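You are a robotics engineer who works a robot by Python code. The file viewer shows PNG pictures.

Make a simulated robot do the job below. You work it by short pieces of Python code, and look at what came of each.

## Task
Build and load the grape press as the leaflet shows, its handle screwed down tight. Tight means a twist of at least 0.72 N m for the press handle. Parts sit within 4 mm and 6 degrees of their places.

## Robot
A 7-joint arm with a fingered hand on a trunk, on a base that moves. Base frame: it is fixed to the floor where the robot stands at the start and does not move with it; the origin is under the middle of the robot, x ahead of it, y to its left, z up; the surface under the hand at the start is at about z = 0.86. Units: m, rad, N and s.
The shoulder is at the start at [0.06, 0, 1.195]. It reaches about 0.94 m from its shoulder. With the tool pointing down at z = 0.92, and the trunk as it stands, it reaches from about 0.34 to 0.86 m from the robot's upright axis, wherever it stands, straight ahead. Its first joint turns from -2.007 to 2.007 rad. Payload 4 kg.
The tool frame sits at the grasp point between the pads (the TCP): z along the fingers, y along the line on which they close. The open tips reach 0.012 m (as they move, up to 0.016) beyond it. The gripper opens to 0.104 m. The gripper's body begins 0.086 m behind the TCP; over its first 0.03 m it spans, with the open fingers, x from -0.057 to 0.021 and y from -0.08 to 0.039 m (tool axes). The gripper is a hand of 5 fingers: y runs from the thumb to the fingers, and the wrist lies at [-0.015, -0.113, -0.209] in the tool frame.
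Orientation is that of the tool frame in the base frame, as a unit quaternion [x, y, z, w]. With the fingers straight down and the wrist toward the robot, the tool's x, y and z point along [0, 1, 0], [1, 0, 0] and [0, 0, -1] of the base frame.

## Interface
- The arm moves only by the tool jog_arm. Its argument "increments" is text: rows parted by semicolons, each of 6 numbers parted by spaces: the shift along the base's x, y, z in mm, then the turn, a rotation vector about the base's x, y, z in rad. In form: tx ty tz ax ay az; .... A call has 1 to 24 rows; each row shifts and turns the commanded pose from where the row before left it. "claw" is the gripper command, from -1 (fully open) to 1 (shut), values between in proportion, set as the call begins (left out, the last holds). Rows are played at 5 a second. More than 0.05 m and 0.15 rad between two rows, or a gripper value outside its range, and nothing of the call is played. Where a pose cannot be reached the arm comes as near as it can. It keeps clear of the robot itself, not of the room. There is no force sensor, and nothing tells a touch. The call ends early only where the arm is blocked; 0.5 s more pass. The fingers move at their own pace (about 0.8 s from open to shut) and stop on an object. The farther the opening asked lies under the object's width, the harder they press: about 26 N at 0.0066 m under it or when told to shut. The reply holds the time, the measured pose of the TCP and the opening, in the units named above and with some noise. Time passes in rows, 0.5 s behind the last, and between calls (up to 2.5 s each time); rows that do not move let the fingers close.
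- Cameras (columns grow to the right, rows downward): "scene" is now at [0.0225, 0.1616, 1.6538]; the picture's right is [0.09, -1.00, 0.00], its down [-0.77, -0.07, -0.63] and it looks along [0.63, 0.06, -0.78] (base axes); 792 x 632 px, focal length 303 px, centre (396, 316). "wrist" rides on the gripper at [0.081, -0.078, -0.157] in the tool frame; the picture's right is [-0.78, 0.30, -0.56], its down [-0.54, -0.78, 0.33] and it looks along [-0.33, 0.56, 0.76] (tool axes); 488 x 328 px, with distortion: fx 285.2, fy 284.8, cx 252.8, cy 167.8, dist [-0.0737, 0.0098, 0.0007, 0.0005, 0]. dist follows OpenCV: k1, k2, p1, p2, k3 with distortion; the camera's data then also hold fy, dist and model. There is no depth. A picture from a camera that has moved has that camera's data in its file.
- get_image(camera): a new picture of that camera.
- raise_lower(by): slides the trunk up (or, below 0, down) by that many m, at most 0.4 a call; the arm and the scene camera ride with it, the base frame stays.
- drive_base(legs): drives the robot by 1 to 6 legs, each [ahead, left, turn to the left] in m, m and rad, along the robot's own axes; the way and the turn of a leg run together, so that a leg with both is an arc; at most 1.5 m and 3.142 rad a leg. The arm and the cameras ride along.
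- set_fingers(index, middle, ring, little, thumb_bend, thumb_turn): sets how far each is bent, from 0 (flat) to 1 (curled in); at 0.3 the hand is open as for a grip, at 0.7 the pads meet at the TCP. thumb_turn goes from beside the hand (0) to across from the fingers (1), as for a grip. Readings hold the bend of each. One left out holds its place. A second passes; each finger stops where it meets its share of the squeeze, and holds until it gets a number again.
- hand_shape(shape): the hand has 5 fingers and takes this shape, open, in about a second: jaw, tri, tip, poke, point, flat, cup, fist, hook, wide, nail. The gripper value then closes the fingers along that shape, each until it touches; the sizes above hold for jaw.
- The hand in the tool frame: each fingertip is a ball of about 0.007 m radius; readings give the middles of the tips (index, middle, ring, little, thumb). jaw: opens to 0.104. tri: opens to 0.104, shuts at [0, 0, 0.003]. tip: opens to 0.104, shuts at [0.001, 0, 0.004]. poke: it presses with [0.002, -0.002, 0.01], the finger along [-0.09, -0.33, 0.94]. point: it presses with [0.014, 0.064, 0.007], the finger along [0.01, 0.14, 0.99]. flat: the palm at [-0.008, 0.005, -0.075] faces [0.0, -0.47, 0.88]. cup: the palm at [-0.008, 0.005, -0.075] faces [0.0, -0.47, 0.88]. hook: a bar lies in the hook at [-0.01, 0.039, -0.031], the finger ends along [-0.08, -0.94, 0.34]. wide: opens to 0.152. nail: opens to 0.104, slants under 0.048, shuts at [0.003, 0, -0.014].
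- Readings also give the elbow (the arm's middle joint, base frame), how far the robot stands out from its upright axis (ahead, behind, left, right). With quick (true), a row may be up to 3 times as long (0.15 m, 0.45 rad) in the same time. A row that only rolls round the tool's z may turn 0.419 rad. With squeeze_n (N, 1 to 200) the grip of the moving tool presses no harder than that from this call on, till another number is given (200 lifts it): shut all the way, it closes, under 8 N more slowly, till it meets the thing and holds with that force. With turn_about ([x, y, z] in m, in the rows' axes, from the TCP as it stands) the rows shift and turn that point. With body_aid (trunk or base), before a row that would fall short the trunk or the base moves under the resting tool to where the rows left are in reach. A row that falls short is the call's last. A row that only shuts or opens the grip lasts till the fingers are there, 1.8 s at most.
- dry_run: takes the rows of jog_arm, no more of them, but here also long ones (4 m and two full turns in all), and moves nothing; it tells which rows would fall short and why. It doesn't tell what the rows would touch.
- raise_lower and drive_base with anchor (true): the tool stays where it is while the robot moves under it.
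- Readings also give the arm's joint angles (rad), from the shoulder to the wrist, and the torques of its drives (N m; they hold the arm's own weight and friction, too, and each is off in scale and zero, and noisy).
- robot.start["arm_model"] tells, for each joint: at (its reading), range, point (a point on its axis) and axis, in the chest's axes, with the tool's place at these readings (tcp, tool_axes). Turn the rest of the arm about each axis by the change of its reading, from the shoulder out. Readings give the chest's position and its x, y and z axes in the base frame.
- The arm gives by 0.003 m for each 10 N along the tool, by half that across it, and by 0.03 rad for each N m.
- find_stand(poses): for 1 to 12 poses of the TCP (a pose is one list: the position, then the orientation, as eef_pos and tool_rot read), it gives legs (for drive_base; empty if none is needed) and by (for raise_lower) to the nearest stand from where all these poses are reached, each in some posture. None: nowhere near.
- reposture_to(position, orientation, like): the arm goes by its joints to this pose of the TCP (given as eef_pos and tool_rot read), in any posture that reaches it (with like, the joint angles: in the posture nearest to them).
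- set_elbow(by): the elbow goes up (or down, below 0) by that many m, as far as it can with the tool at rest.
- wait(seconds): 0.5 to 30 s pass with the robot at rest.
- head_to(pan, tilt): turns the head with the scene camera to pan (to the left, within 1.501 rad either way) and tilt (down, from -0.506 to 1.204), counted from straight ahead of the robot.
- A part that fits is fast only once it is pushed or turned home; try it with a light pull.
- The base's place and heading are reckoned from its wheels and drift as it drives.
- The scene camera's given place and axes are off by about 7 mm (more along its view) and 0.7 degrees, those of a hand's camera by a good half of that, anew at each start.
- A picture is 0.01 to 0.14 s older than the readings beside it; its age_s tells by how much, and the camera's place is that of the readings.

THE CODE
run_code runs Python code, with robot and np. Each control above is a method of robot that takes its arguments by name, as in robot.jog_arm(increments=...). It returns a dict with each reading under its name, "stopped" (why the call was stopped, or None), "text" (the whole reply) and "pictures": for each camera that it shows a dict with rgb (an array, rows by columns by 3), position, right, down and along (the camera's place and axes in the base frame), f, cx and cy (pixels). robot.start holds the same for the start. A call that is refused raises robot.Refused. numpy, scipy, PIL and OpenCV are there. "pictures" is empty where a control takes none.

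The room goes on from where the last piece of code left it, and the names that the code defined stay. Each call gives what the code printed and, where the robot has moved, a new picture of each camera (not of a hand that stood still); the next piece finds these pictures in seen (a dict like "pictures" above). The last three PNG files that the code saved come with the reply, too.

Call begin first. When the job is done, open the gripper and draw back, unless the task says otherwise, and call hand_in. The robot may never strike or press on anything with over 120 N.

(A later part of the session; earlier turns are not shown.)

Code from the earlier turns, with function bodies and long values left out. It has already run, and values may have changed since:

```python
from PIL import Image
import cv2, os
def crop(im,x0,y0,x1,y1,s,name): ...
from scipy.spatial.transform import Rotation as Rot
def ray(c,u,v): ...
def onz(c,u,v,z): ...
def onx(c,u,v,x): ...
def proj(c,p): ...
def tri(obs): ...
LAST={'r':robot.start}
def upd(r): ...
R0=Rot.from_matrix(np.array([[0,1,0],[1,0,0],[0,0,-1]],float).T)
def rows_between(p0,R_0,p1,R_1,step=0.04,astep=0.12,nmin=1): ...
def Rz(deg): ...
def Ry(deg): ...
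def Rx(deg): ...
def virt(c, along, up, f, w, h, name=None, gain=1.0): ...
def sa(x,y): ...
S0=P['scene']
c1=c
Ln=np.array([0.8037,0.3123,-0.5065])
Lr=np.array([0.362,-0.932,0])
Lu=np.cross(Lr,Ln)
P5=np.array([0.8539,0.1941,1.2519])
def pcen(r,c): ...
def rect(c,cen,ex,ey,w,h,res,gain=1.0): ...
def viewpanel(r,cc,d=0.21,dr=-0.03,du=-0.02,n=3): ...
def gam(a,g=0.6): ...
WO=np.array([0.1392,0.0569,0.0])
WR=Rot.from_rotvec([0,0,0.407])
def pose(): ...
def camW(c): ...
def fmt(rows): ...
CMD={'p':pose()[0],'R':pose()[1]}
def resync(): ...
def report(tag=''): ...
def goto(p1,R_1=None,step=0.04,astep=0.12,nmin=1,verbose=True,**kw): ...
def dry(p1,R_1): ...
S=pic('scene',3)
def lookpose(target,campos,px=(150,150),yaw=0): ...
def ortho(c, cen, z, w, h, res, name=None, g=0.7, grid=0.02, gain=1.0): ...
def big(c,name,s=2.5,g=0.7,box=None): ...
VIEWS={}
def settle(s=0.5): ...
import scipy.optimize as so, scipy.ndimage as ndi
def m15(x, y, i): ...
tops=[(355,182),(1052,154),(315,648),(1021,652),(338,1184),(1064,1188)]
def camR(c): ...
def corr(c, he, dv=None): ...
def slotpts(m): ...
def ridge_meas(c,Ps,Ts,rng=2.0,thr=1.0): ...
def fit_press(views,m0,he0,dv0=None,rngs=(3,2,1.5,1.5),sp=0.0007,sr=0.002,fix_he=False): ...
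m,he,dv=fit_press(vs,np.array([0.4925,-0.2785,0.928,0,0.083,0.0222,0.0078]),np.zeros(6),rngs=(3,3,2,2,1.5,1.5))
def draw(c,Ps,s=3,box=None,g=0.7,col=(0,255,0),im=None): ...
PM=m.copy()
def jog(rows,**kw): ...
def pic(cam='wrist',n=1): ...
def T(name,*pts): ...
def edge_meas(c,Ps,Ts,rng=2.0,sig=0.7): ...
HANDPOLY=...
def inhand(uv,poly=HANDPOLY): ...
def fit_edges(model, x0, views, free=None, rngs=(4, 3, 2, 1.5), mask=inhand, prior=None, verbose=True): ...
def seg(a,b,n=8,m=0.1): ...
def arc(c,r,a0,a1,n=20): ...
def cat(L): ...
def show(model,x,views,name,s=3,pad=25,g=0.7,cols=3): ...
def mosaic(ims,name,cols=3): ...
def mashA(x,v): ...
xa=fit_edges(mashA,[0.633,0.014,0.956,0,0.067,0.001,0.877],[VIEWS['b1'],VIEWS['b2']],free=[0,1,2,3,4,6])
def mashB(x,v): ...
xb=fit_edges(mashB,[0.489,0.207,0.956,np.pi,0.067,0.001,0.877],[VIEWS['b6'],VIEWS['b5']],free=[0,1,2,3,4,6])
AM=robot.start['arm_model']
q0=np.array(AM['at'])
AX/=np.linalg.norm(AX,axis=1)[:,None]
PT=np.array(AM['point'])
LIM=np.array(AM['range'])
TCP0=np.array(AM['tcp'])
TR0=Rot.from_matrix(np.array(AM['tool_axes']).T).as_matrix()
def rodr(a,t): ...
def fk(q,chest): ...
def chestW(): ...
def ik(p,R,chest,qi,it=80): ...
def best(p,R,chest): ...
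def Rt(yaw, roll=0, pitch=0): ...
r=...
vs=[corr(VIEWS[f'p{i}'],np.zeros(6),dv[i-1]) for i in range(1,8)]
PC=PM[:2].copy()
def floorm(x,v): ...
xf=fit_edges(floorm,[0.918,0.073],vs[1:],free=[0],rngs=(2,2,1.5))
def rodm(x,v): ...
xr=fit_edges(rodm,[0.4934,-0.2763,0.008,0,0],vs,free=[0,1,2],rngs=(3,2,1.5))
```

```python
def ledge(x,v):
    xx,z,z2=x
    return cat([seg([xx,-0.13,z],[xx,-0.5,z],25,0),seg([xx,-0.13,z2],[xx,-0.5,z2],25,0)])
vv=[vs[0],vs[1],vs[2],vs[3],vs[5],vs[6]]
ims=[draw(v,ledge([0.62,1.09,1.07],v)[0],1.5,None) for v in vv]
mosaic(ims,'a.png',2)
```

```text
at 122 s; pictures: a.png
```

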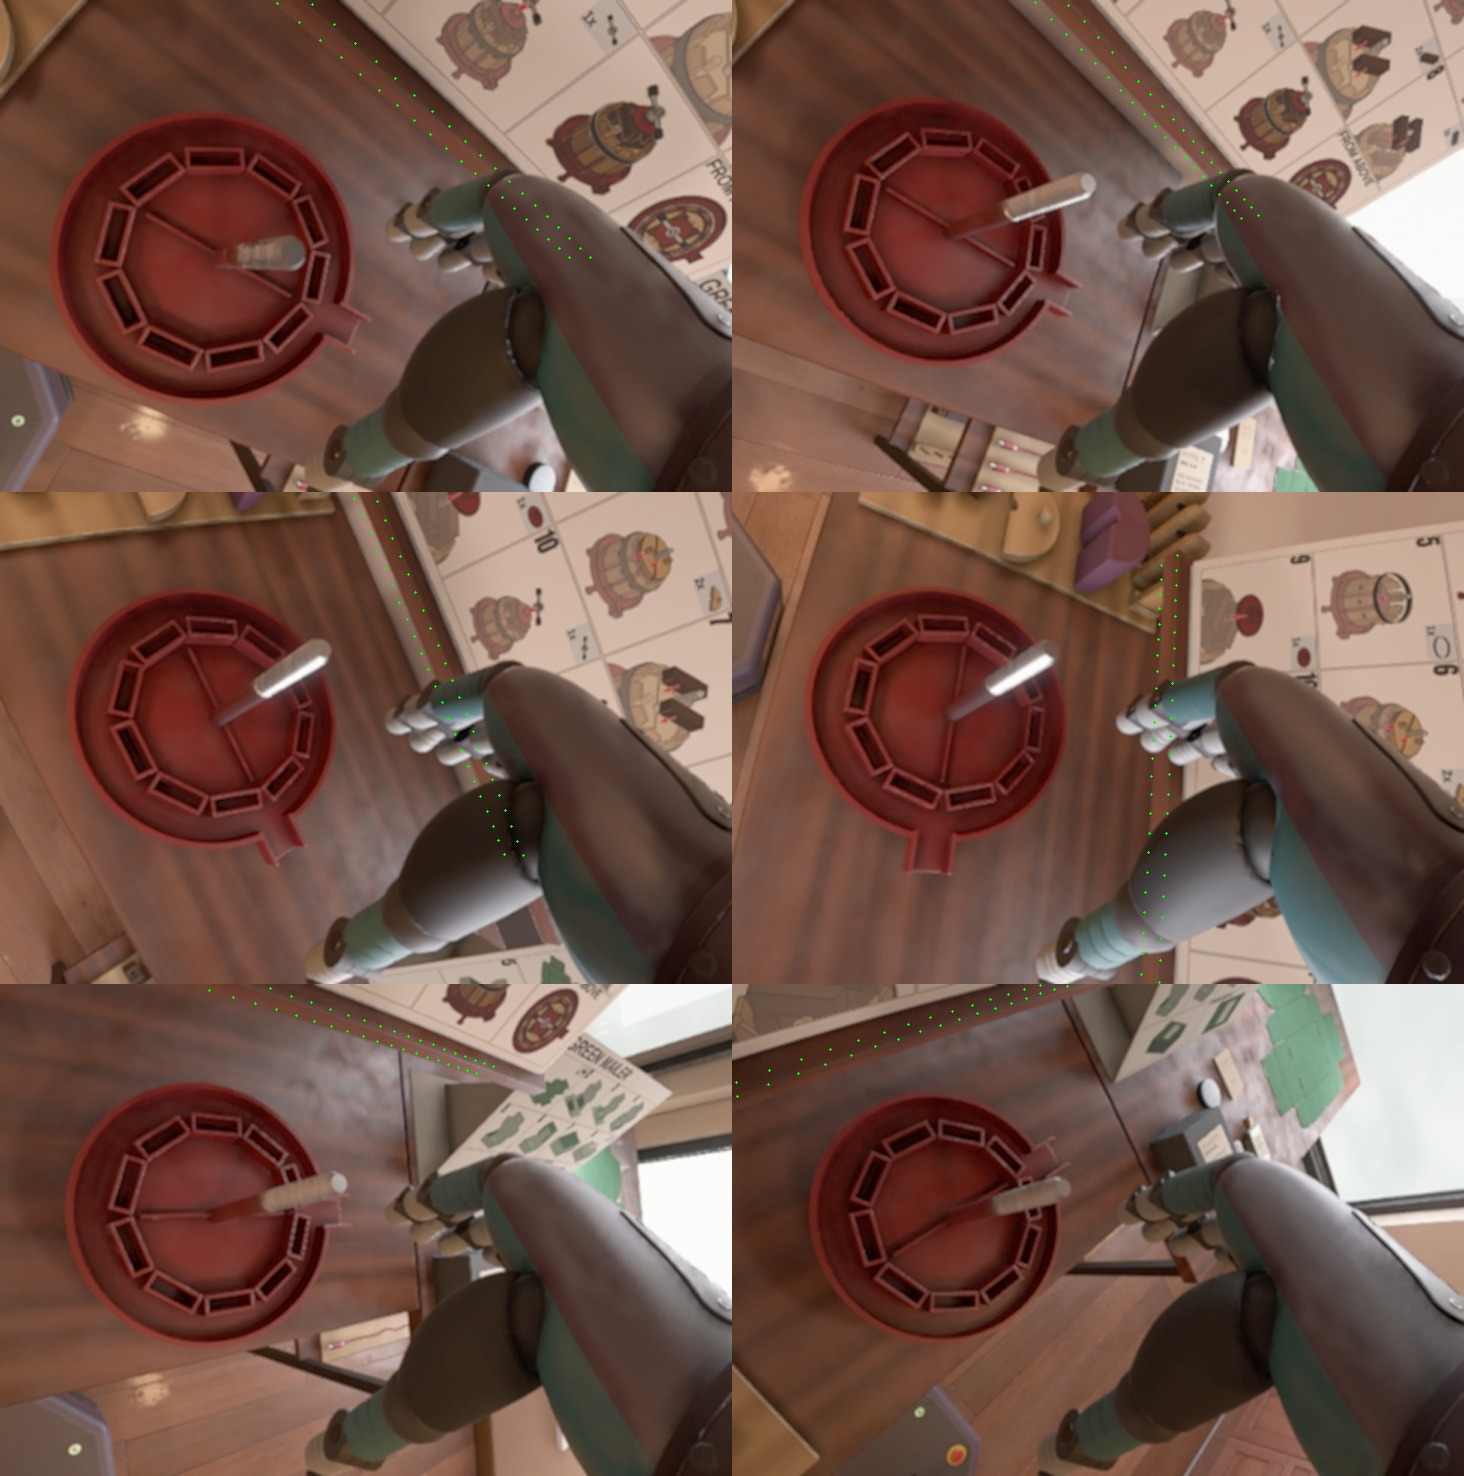

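```python
def ledge(x,v):
    xx,z,yaw=x
    return cat([seg([xx-yaw*0.146,-0.13,z],[xx+yaw*0.224,-0.5,z],40,0)])
xl=fit_edges(ledge,[0.611,1.077,-0.01],vv,rngs=(4,3,2))
mosaic([draw(v,ledge(xl,v)[0],1.2,None) for v in vv],'a.png',2)
r=upd(robot.hand_shape(shape='tri'));print(r['gripper_width'],r['bend'],r['fingertips'])
for cl in(-0.5,0,0.5,0.8,1,-1):
    r=jog([np.zeros(6)],claw=cl);print(cl,r['gripper_width'],r['bend'],r['fingertips'])
```

```text
fit [ 0.6087  1.0852 -0.0081] med px [0.72, 0.28, 0.03, 0.73, 0.27, 0.24] [16, 20, 16, 17, 30, 29]
0.0965 [0.31, 0.3, 0.91, 0.92, 0.33, 0.97] [[0.0093, 0.0593, 0.0022], [-0.0087, 0.0602, 0.0044], [-0.025, -0.007, -0.0501], [-0.0356, -0.0081, -0.0563], [0.0013, -0.0601, 0.0013]]
-0.5 0.0781 [0.4, 0.4, 0.95, 0.96, 0.39, 0.99] [[0.0085, 0.0463, 0.0043], [-0.009, 0.0459, 0.0034], [-0.0253, -0.008, -0.0569], [-0.0368, -0.0078, -0.062], [-0.0002, -0.0459, 0.0023]]
0 0.0509 [0.5, 0.5, 0.95, 0.96, 0.5, 1.0] [[0.0101, 0.0318, 0.0038], [-0.0093, 0.0329, 0.0044], [-0.0253, -0.008, -0.0569], [-0.0368, -0.0078, -0.062], [0.0, -0.0328, 0.0024]]
0.5 0.0235 [0.6, 0.61, 0.95, 0.96, 0.61, 1.0] [[0.0093, 0.0201, 0.0041], [-0.0091, 0.0191, 0.0036], [-0.0251, -0.0073, -0.0544], [-0.0368, -0.0078, -0.062], [0.0001, -0.0201, 0.003]]
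0.8 0.0084 [0.71, 0.71, 0.98, 0.99, 0.67, 1.0] [[0.0087, 0.0069, 0.0039], [-0.0091, 0.0063, 0.0009], [-0.0249, -0.0074, -0.059], [-0.0351, -0.008, -0.0659], [0.0008, -0.0023, 0.0006]]
1 0.0 [0.71, 0.71, 0.97, 0.98, 0.7, 1.0] [[0.0109, 0.002, 0.0032], [-0.0072, 0.003, 0.0034], [-0.0249, -0.0075, -0.0585], [-0.0358, -0.0079, -0.0653], [0.0025, 0.0006, 0.001]]
-1 0.0984 [0.31, 0.3, 0.95, 0.96, 0.33, 0.97] [[0.0085, 0.0566, 0.0019], [-0.0089, 0.0593, 0.0043], [-0.0243, -0.0065, -0.0557], [-0.0358, -0.0081, -0.0618], [-0.0003, -0.0588, 0.0024]]
at 135 s; pictures: scene, wrist, a.png
```

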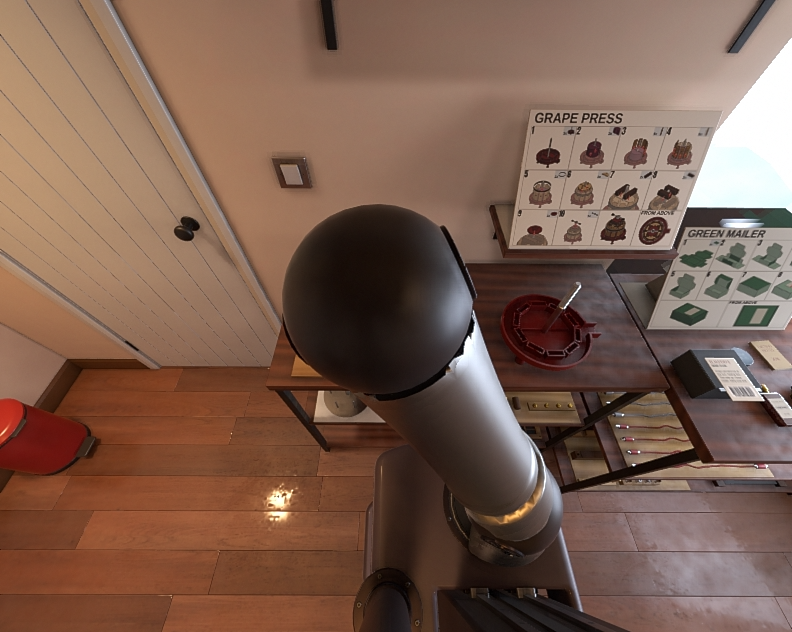

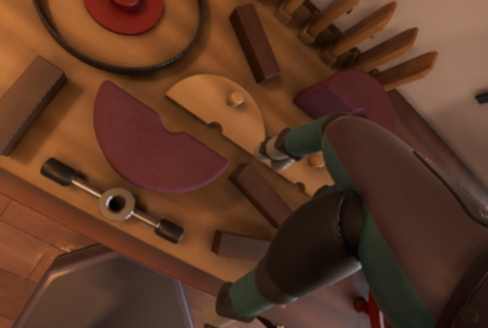

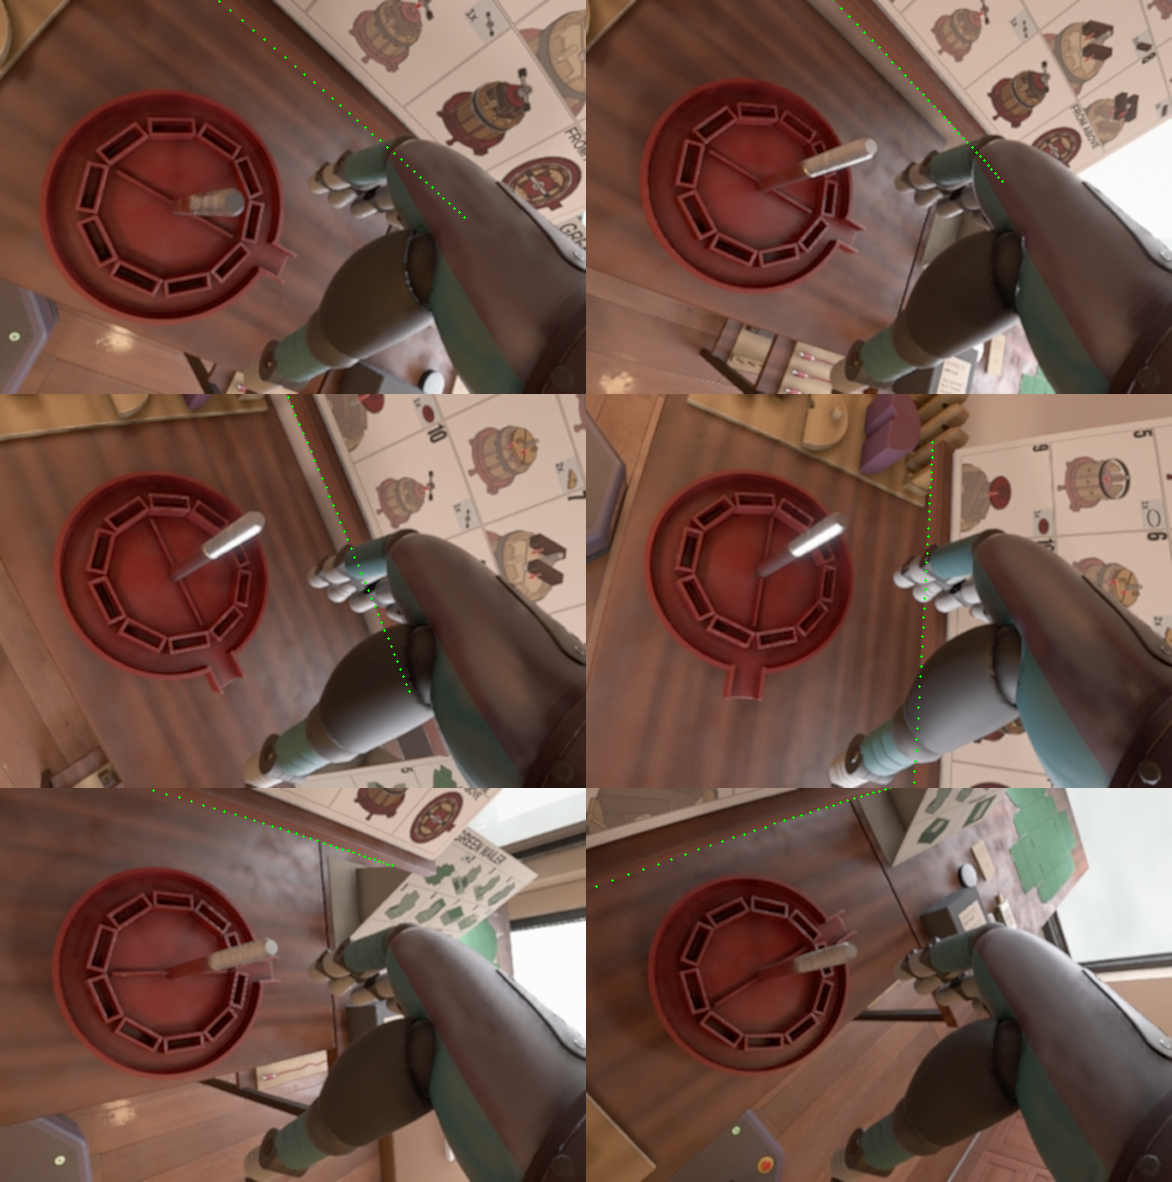

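```python
jog([np.zeros(6)],claw=1)
plan=[('s1',[0.75,0.06,0.96],[0.70,0.10,1.25],(150,160),0),
('s2',[0.75,0.04,0.96],[0.55,0.02,1.16],(170,130),20),
('s3',[0.75,0.04,0.95],[0.62,-0.07,1.20],(170,130),40)]
for n,t,cp,px,yaw in plan:
    p,R=lookpose(t,cp,px=px,yaw=yaw);print(n,p,p+R.apply([-0.015,-0.113,-0.209]),best(p,R,chestW()))
goto([0.5,0.1,1.09],R0)
for n,t,cp,px,yaw in plan:
    p,R=lookpose(t,cp,px=px,yaw=yaw)
    goto(p,R);settle();VIEWS[n]=pic('wrist',3)
for n,f in zip(('s1','s2','s3'),'abc'): big(VIEWS[n],f+'.png',3,0.7,(0,0,340,300))
```

```text
s1 [0.7255 0.0019 1.0844] [0.6761 0.0098 1.3171] ('ok margin 0.89', array([ 0.22,  0.97,  0.54,  0.93, -0.64,  1.02,  0.31]))
s2 [ 0.6784 -0.0455  1.0298] [ 0.5307 -0.08    1.2134] ('ok margin 1.01', array([ 0.54,  0.78,  0.51,  1.64,  0.01,  0.  , -0.64]))
s3 [ 0.7308 -0.0745  1.0406] [ 0.6573 -0.1682  1.2467] ('ok margin 0.92', array([ 0.52,  1.07,  0.53,  0.95,  0.16,  0.85, -1.12]))
 cmd [0.5  0.1  1.09] err mm [-0.7  0.4  0.5] deg [0.1 0.2 0.1] w 0.0134 q [-1.08  0.35 -0.95  2.09  0.6   0.24 -0.29]
 cmd [0.7255 0.0019 1.0844] err mm [-1.1  0.6 -1.7] deg [0.2 0.4 0. ] w 0.0036 q [-0.33  1.01 -0.76  0.94  0.64  1.02 -0.24]
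 cmd [ 0.6784 -0.0455  1.0298] err mm [-0.1 -2.6  0.5] deg [ 0.2  0.3 -0.1] w 0.0002 q [ 0.33  0.71  0.2   1.65  1.62  0.16 -2.09]
 cmd [ 0.7308 -0.0745  1.0406] err mm [-5.9  0.7  9. ] deg [-3.3 -1.5 -1.7] w 0.0002 q [ 0.2   0.96 -0.13  1.02  0.81  0.9  -1.39]
at 150 s; pictures: scene, wrist, a.png, b.png, c.png
```

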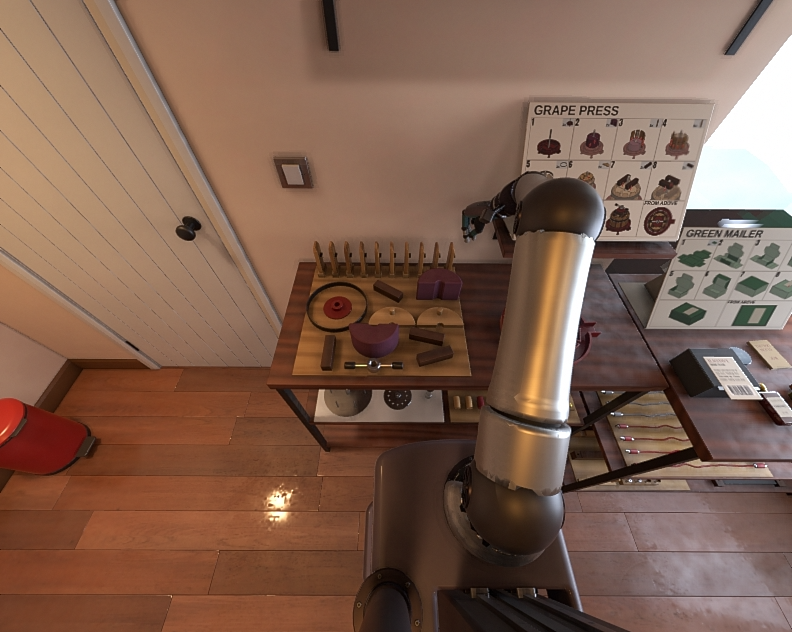

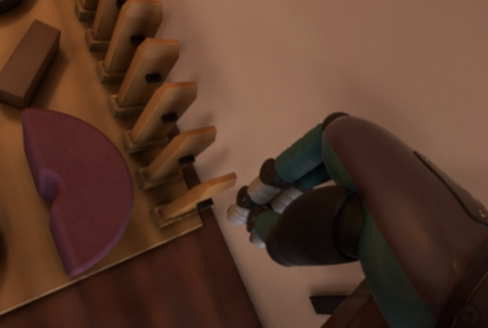

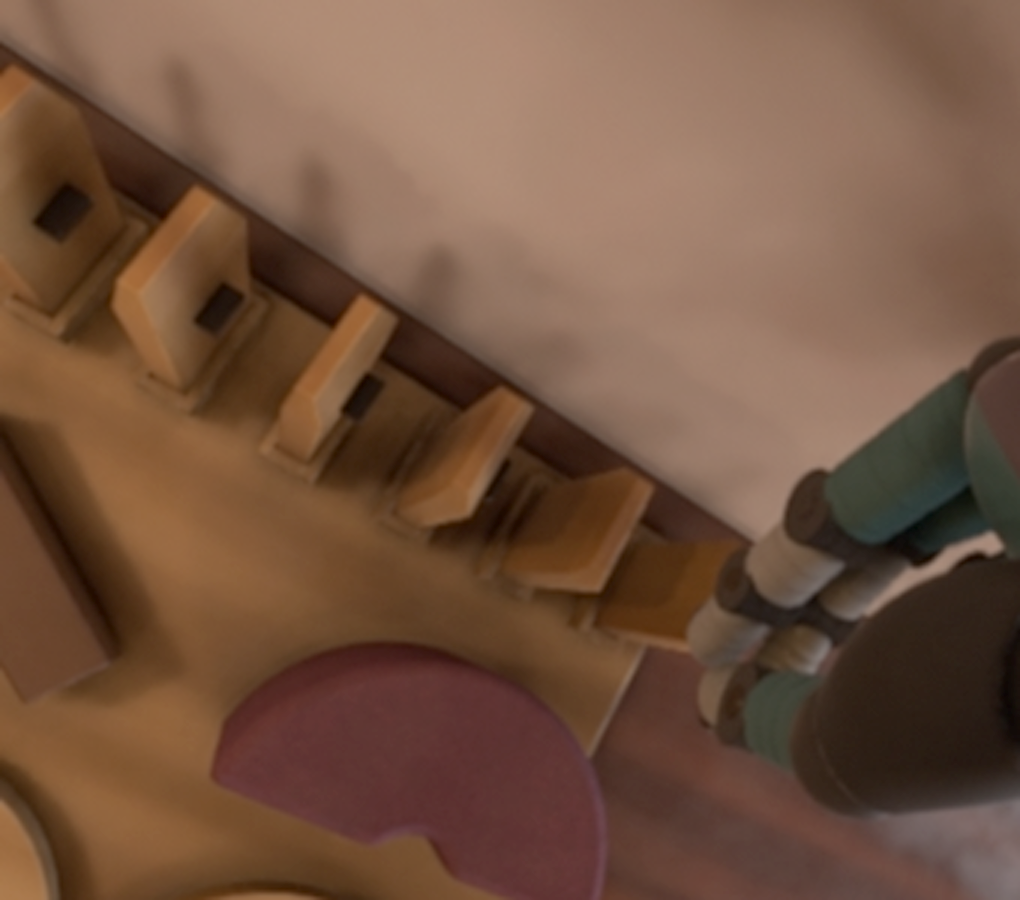

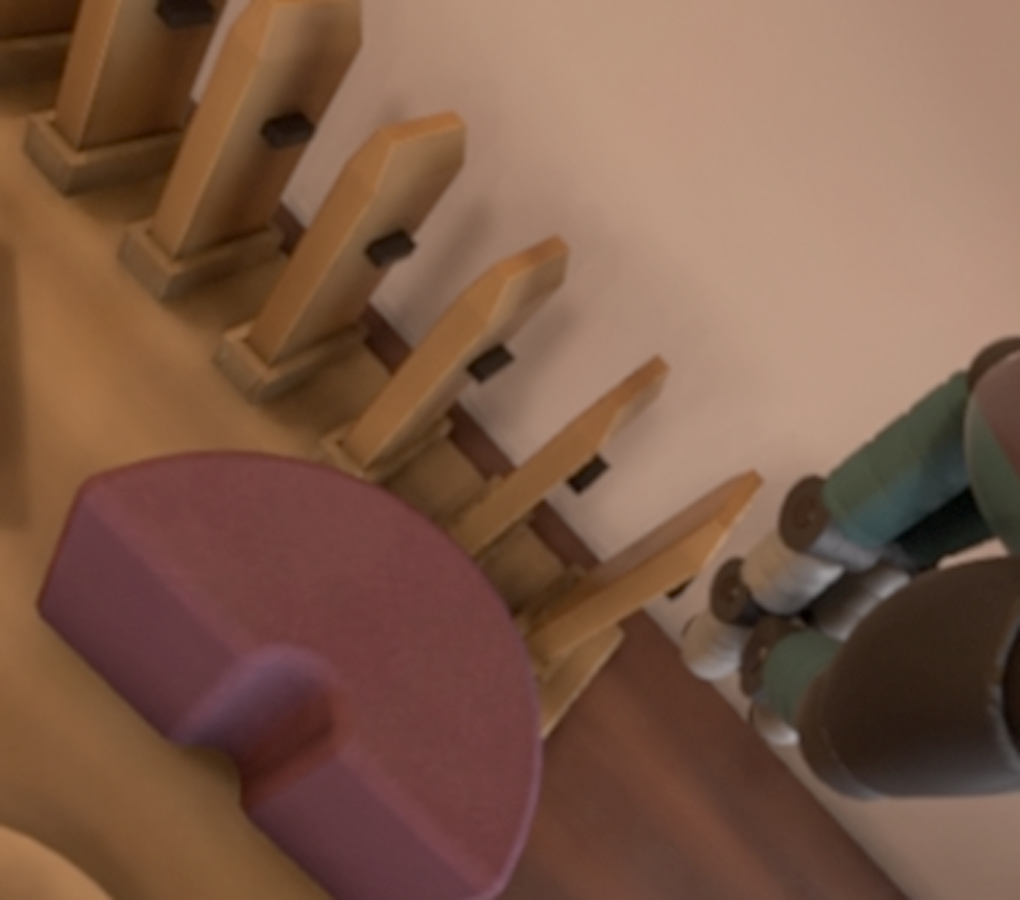

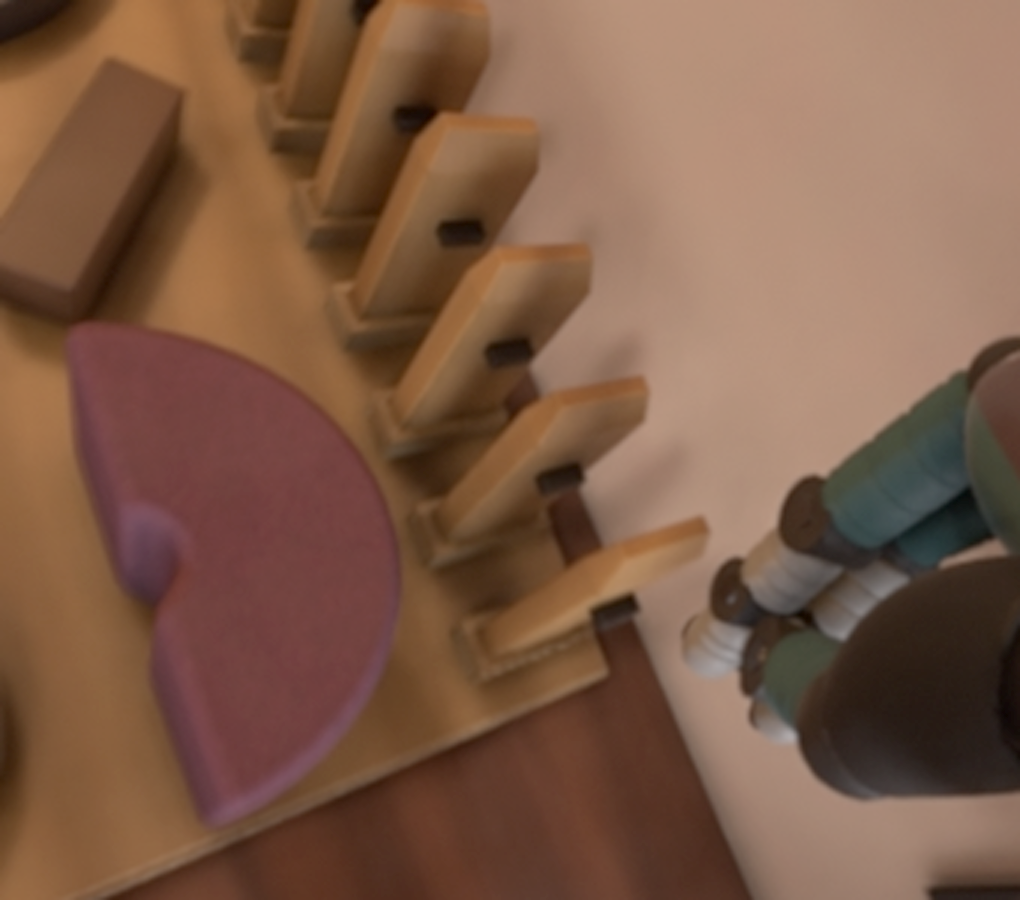

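```python
print(LAST['r']['text'])
S1=pic('scene')
p,R=lookpose(*plan[1][1:3],px=plan[1][3],yaw=plan[1][4])
goto(p,R,step=0.012,astep=0.05)
goto([0.60,0.05,1.06],R0*Rx(-10))
S2=pic('scene',2)
mosaic([big(s,None,2.5,0.8,(470,80,740,290)) for s in(S,S1,S2)],'a.png',2)
```

```text
time: 149.6
eef_pos: [0.8342, 0.2784, 1.0479]
tool_rot: [0.236, 0.972, 0.005, 0.016]
gripper_width: 0.0002
shape: tri
bend: [0.71, 0.75, 1.0, 1.0, 0.77, 1.0]
fingertips: [[0.0086, -0.0003, 0.0029], [-0.0099, -0.0071, -0.002], [-0.0247, -0.0047, -0.0662], [-0.0359, -0.0053, -0.0708], [0.0015, 0.0069, -0.0021]]
joint angles: [0.204, 0.963, -0.12, 1.031, 0.827, 0.88, -1.405]
joint torques: [4.32, -7.3, -1.17, -5.83, 0.71, -2.01, -0.15]
elbow: [0.4737, 0.1409, 1.3952]
trunk travel left (down, up): [-0.775, 0.215]
robot x, y, heading: [0.1394, 0.057, 0.407]
stands out: [0.78, 0.277, 0.277, 0.276]
chest position: [0.1331, 0.0604, 1.1942]
chest axes: [[0.9186, 0.3952, 0.004], [-0.3952, 0.9186, -0.0025], [-0.0046, 0.0007, 1.0]]
head pan, tilt: [0.002, 0.949]
 cmd [ 0.6784 -0.0455  1.0298] err mm [-2.2 -1.2 -0.1] deg [0.5 0.2 0. ] w 0.0002 q [ 0.41  0.73  0.32  1.66  1.6   0.11 -2.13]
 cmd [0.6  0.05 1.06] err mm [-1.9  1.1  0.4] deg [0.4 0.2 0.1] w 0.0002 q [-0.34  0.48 -0.32  1.95  2.5   0.11 -2.35]
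at 156 s; pictures: scene, wrist, a.png
```

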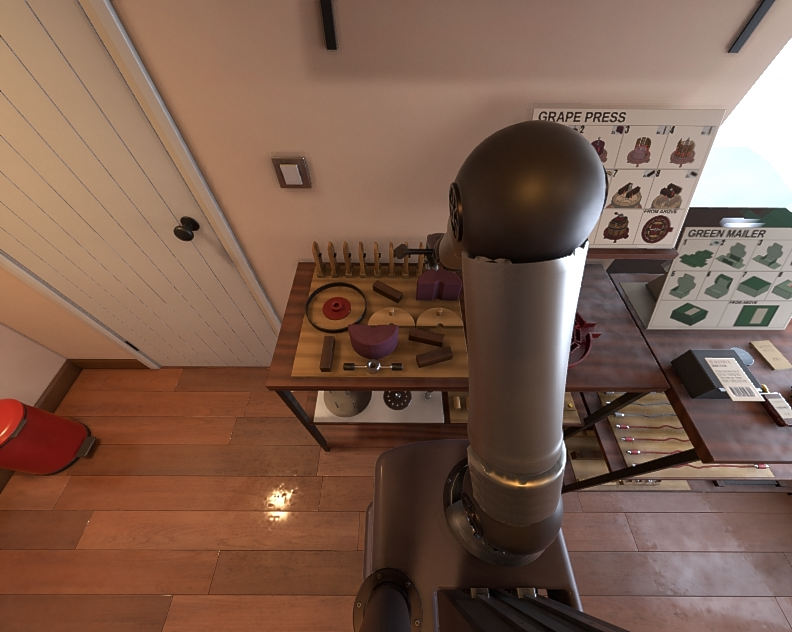

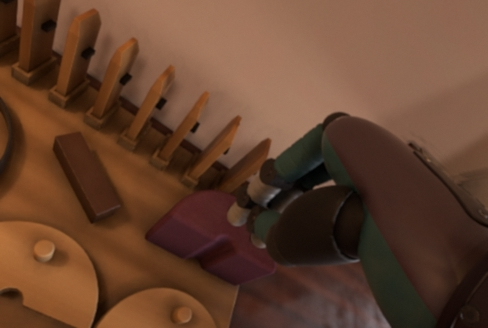

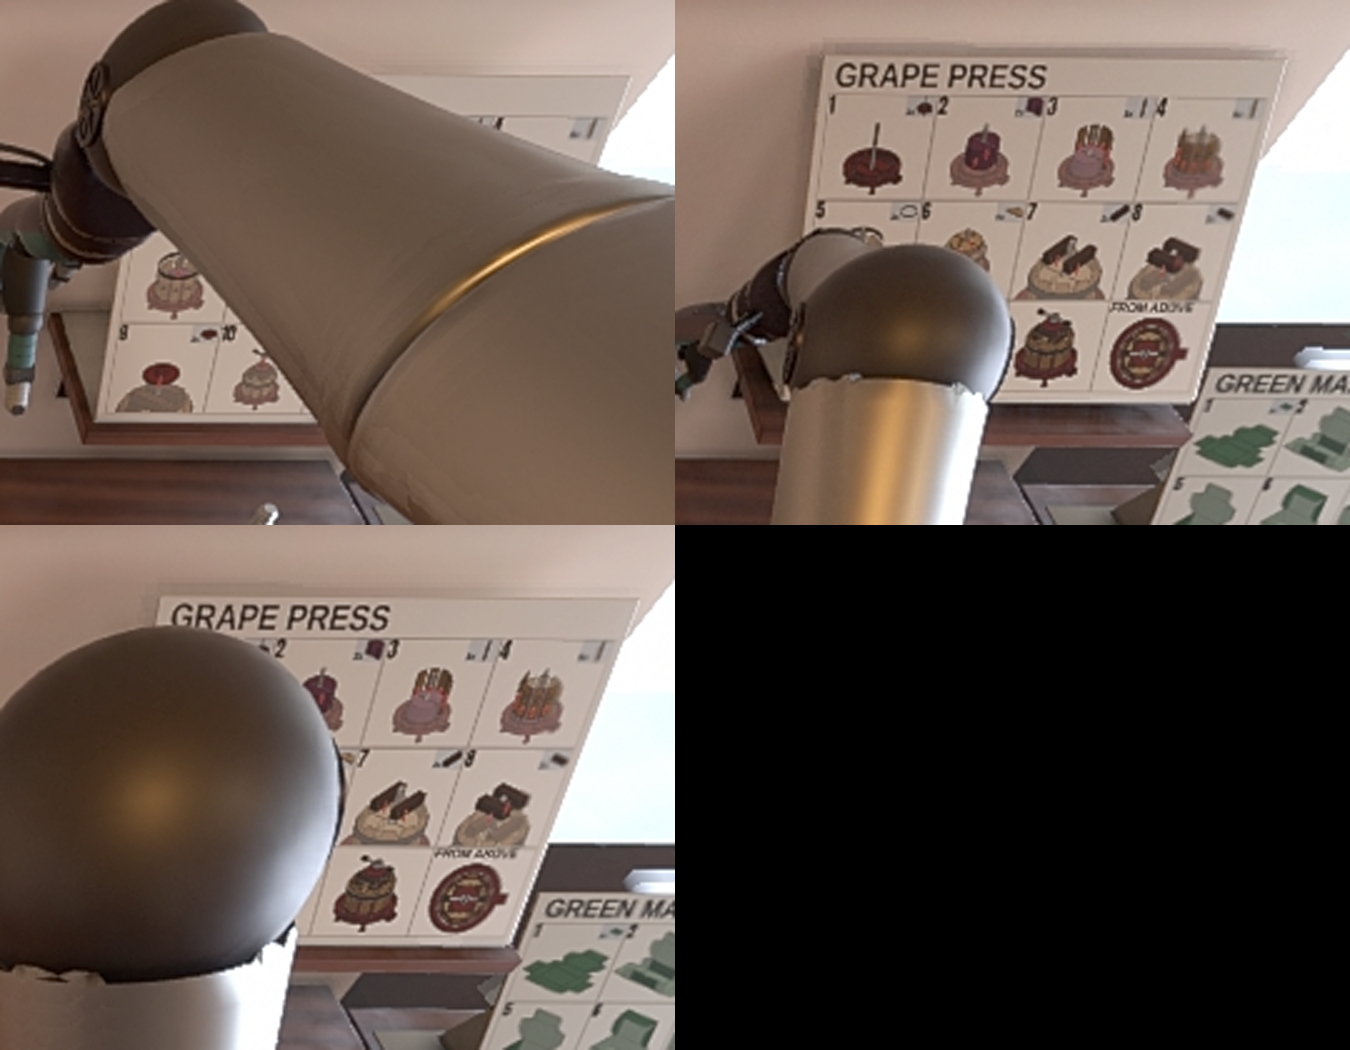

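```python
def toW(p): return WR.inv().apply(np.array(p)-WO)
p,e=tri([(S0,631,9),(c1,474,76)]);print('upper shelf corner',toW(p),e)
print('bracket bottom',[toW(x) if i==0 else x for i,x in enumerate(tri([(S0,531,58),(c1,333,85)]))])
print('P5',toW(P5),'Ln',WR.inv().apply(Ln),'top-left',toW(P5+Lu*0.127-Lr*0.014))
print('table back edge',onz(S,299,263,0.875),onz(S,600,265,0.875),'front',onz(S,266,387,0.875))
for n,(u,v) in dict(gm_bl=(647,329)).items(): print(n,onz(S,u,v,0.875))
print('gm tl',tri([(S,681,227),(VIEWS['p6'],*m15(572,1028,4))]))
goto([0.48,0.1,1.15],R0)
for yaw in(60,90):
    print(best([0.42,0.17,1.22],Rt(yaw),chestW()))
print(dry([0.42,0.17,1.22],Rt(90)))
```

```text
upper shelf corner [ 0.6169 -0.5868  1.5689] [array([2.8, 0.4]), array([-3.1, -2.3])]
bracket bottom [array([ 0.8354, -0.5419,  1.4579]), [array([ 2.3, -0.8]), array([-2.7, -1. ])]]
P5 [ 0.7106 -0.1569  1.2519] Ln [ 0.8617 -0.0314 -0.5065] top-left [ 0.7754 -0.1453  1.3614]
table back edge [0.8053 0.5043 0.875 ] [ 0.7968 -0.5703  0.875 ] front [0.3378 0.5055 0.875 ]
gm_bl [ 0.5248 -0.6072  0.875 ]
gm tl (array([ 0.6621, -0.5798,  1.1428]), [array([-0.4,  1. ]), array([ 1.2, -1.3])])
 cmd [0.48 0.1  1.15] err mm [-1.   0.7 -2.6] deg [ 0.4 -0.2 -0.2] w 0.0002 q [-0.06  0.05  0.21  2.09  2.71 -0.4  -2.53]
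('ok margin 0.29', array([-0.39, -0.03, -0.19,  1.93,  0.62,  0.88, -1.17]))
('ok margin 0.70', array([ 0.95,  0.38,  1.35,  1.77,  0.26,  1.07, -1.33]))
would fall short: row 6, 7 (row 6: joint 3, 7 at its end (1 is at the shoulder); short by 0.011 m and 0.157 rad; another posture of the arm reaches the last pose; with body_aid the robot looks for a place from which the rows are in reach)
fingertips at the last pose, as now bent (base frame): [[0.448, 0.375, 1.216], [0.468, 0.376, 1.221], [0.481, 0.385, 1.285], [0.493, 0.389, 1.29], [0.453, 0.384, 1.221]]
at 157 s; pictures: scene, wrist
```

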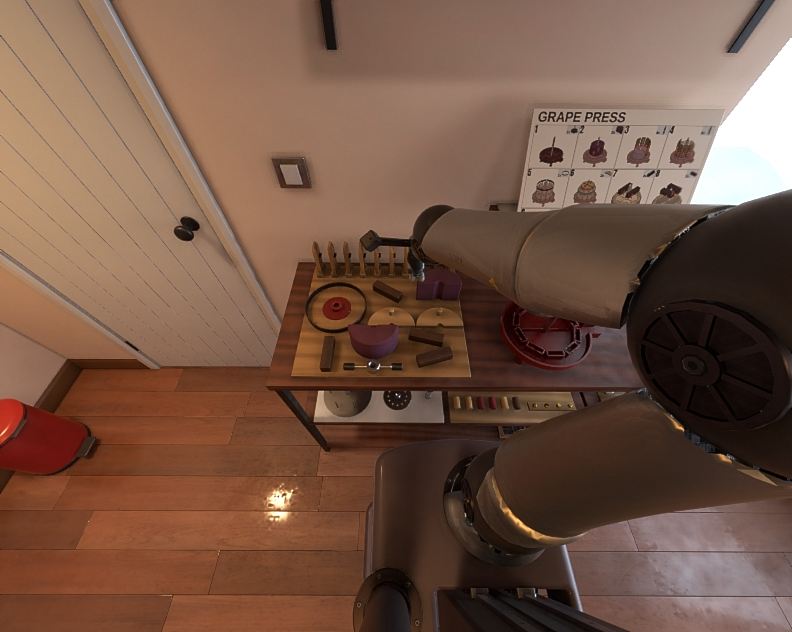

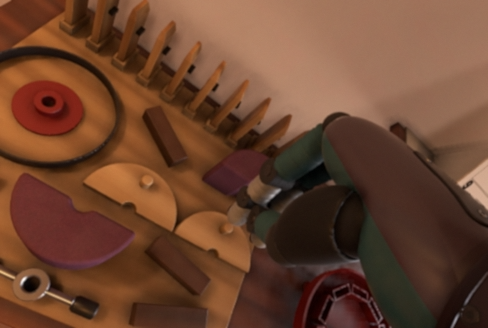

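```python
def repost(p,R,like):
    p=np.array(p,float)
    r=upd(robot.reposture_to(position=list(WR.apply(p)+WO),orientation=list((WR*R).as_quat()),like=[float(x) for x in like]))
    CMD['p'],CMD['R']=p,R
    if r['stopped']: print('STOPPED',r['stopped']);resync()
    report('repost');return r
goto([0.46,0.14,1.27],R0)
q,e,mg=ik(np.array([0.46,0.14,1.27]),R0,chestW(),[-0.3,0,0,1.8,0,0.7,0]);print(q,e,mg)
repost([0.46,0.14,1.27],R0,q)
jog([np.zeros(6)],claw=0.6)
print(dry([0.44,0.19,1.27],Rt(90,-15)))
```

```text
cmd [0.46 0.14 1.27] err mm [-4.1 -0.9 -0.8] deg [ 0.3 -0.1 -0.2] w 0.0002 q [-0.12 -0.12  0.26  1.87  2.87 -0.79 -2.62]
[-0.3412 -0.0943  0.0574  1.8493 -0.323   0.8077  0.5547] 2.3259243328585703e-16 0.21983973806924528
repost cmd [0.46 0.14 1.27] err mm [-0.1 -0.2 -0.7] deg [ 0.1  0.1 -0.2] w 0.0002 q [-0.33 -0.1   0.07  1.85 -0.32  0.81  0.56]
every row is in reach
fingertips at the last pose, as now bent (base frame): [[0.454, 0.418, 1.264], [0.47, 0.426, 1.268], [0.48, 0.403, 1.33], [0.488, 0.405, 1.339], [0.476, 0.389, 1.267]]
at 165 s; pictures: scene, wrist
```

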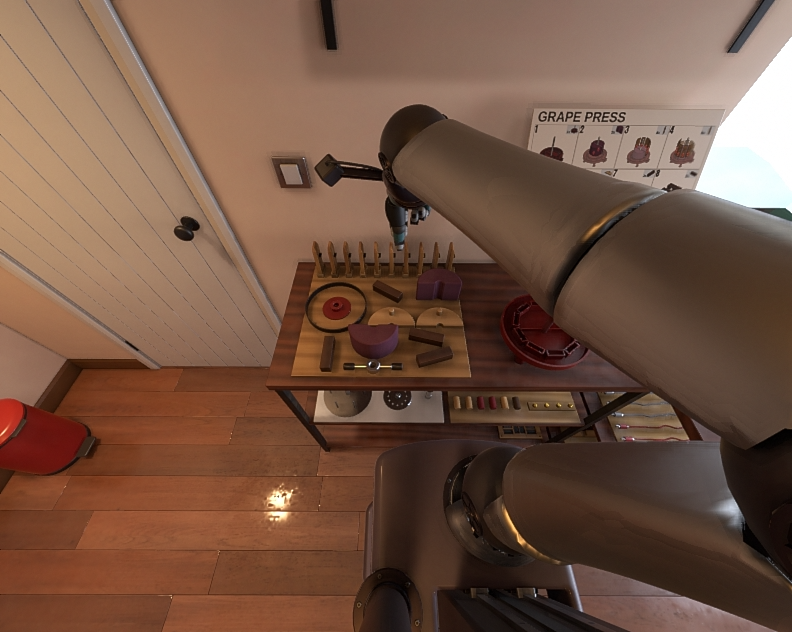

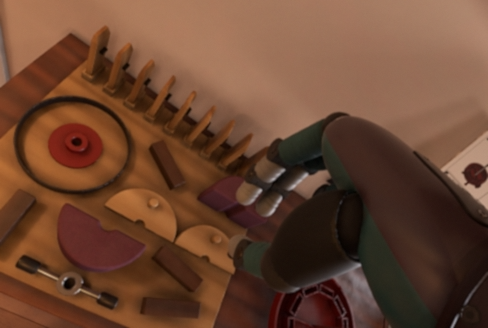

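```python
for p,R in [([0.36,0.22,1.30],Rt(90,25)),([0.36,0.22,1.30],Rt(90,10))]:
    print(best(p,R,chestW()),dry(p,R).split('\n')[0],p+R.apply([-0.015,-0.113,-0.209]))
```

```text
('ok margin 0.59', array([ 0.74,  0.55,  1.45,  1.53,  0.2 ,  1.42, -0.78])) every row is in reach [0.4619 0.107  1.4831]
('ok margin 0.39', array([ 0.45,  0.07,  0.78,  1.64,  0.62,  1.41, -1.27])) every row is in reach [0.4111 0.107  1.5032]
at 165 s; pictures: scene, wrist
```

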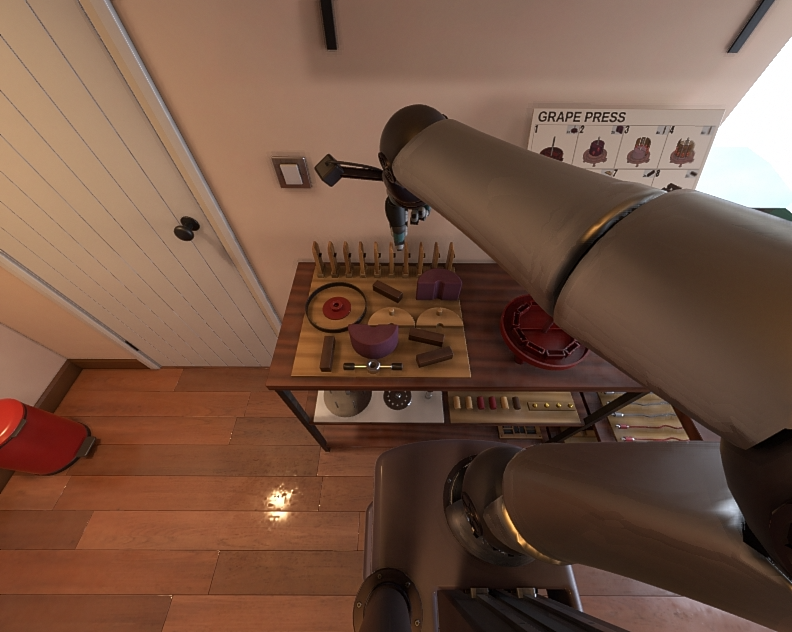

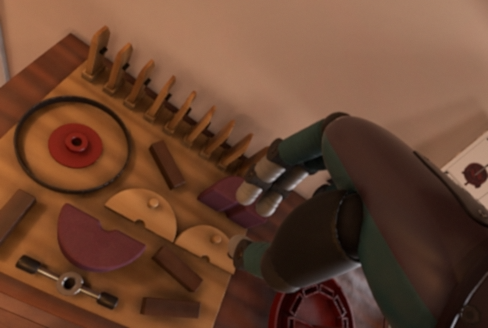

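```python
goto([0.36,0.22,1.30],Rt(90,25));settle()
H1=pic('scene',3)
def toolview(c,origin,ex,ey,w,h,res,lab=('y','z')):
    p,R=c['meas'];origin=np.array(origin,float);ex=np.array(ex,float);ey=np.array(ey,float)
    a=np.ascontiguousarray(gam(rect(c,p+R.apply(origin),R.apply(ex),R.apply(ey),w,h,res),0.6))
    ix=np.abs(ex).argmax();iy=np.abs(ey).argmax()
    for val in np.arange(-0.3,0.3,0.02):
        u=int(round(((val-origin[ix])*ex[ix]+w/2)/res));v=int(round(((val-origin[iy])*ey[iy]+h/2)/res))
        b=a.copy();cv2.line(b,(u,0),(u,a.shape[0]),(255,255,0),1);cv2.line(b,(0,v),(a.shape[1],v),(255,255,0),1);a=cv2.addWeighted(a,0.75,b,0.25,0)
        cv2.putText(a,f'{val*1000:.0f}',(u+2,12),0,0.4,(0,0,255),1);cv2.putText(a,f'{val*1000:.0f}',(2,v-2),0,0.4,(0,0,255),1)
    return a
Image.fromarray(toolview(H1,[0.005,-0.05,-0.115],[0,-1,0],[0,0,1],0.27,0.3,0.0003)).save('a.png')
```

```text
cmd [0.36 0.22 1.3 ] err mm [ 1.5 -1.2 -0.1] deg [-0.2  0.1  0.1] w 0.0209 q [-0.37  0.2  -0.14  1.53  0.75  1.65 -1.23]
at 169 s; pictures: scene, wrist, a.png
```

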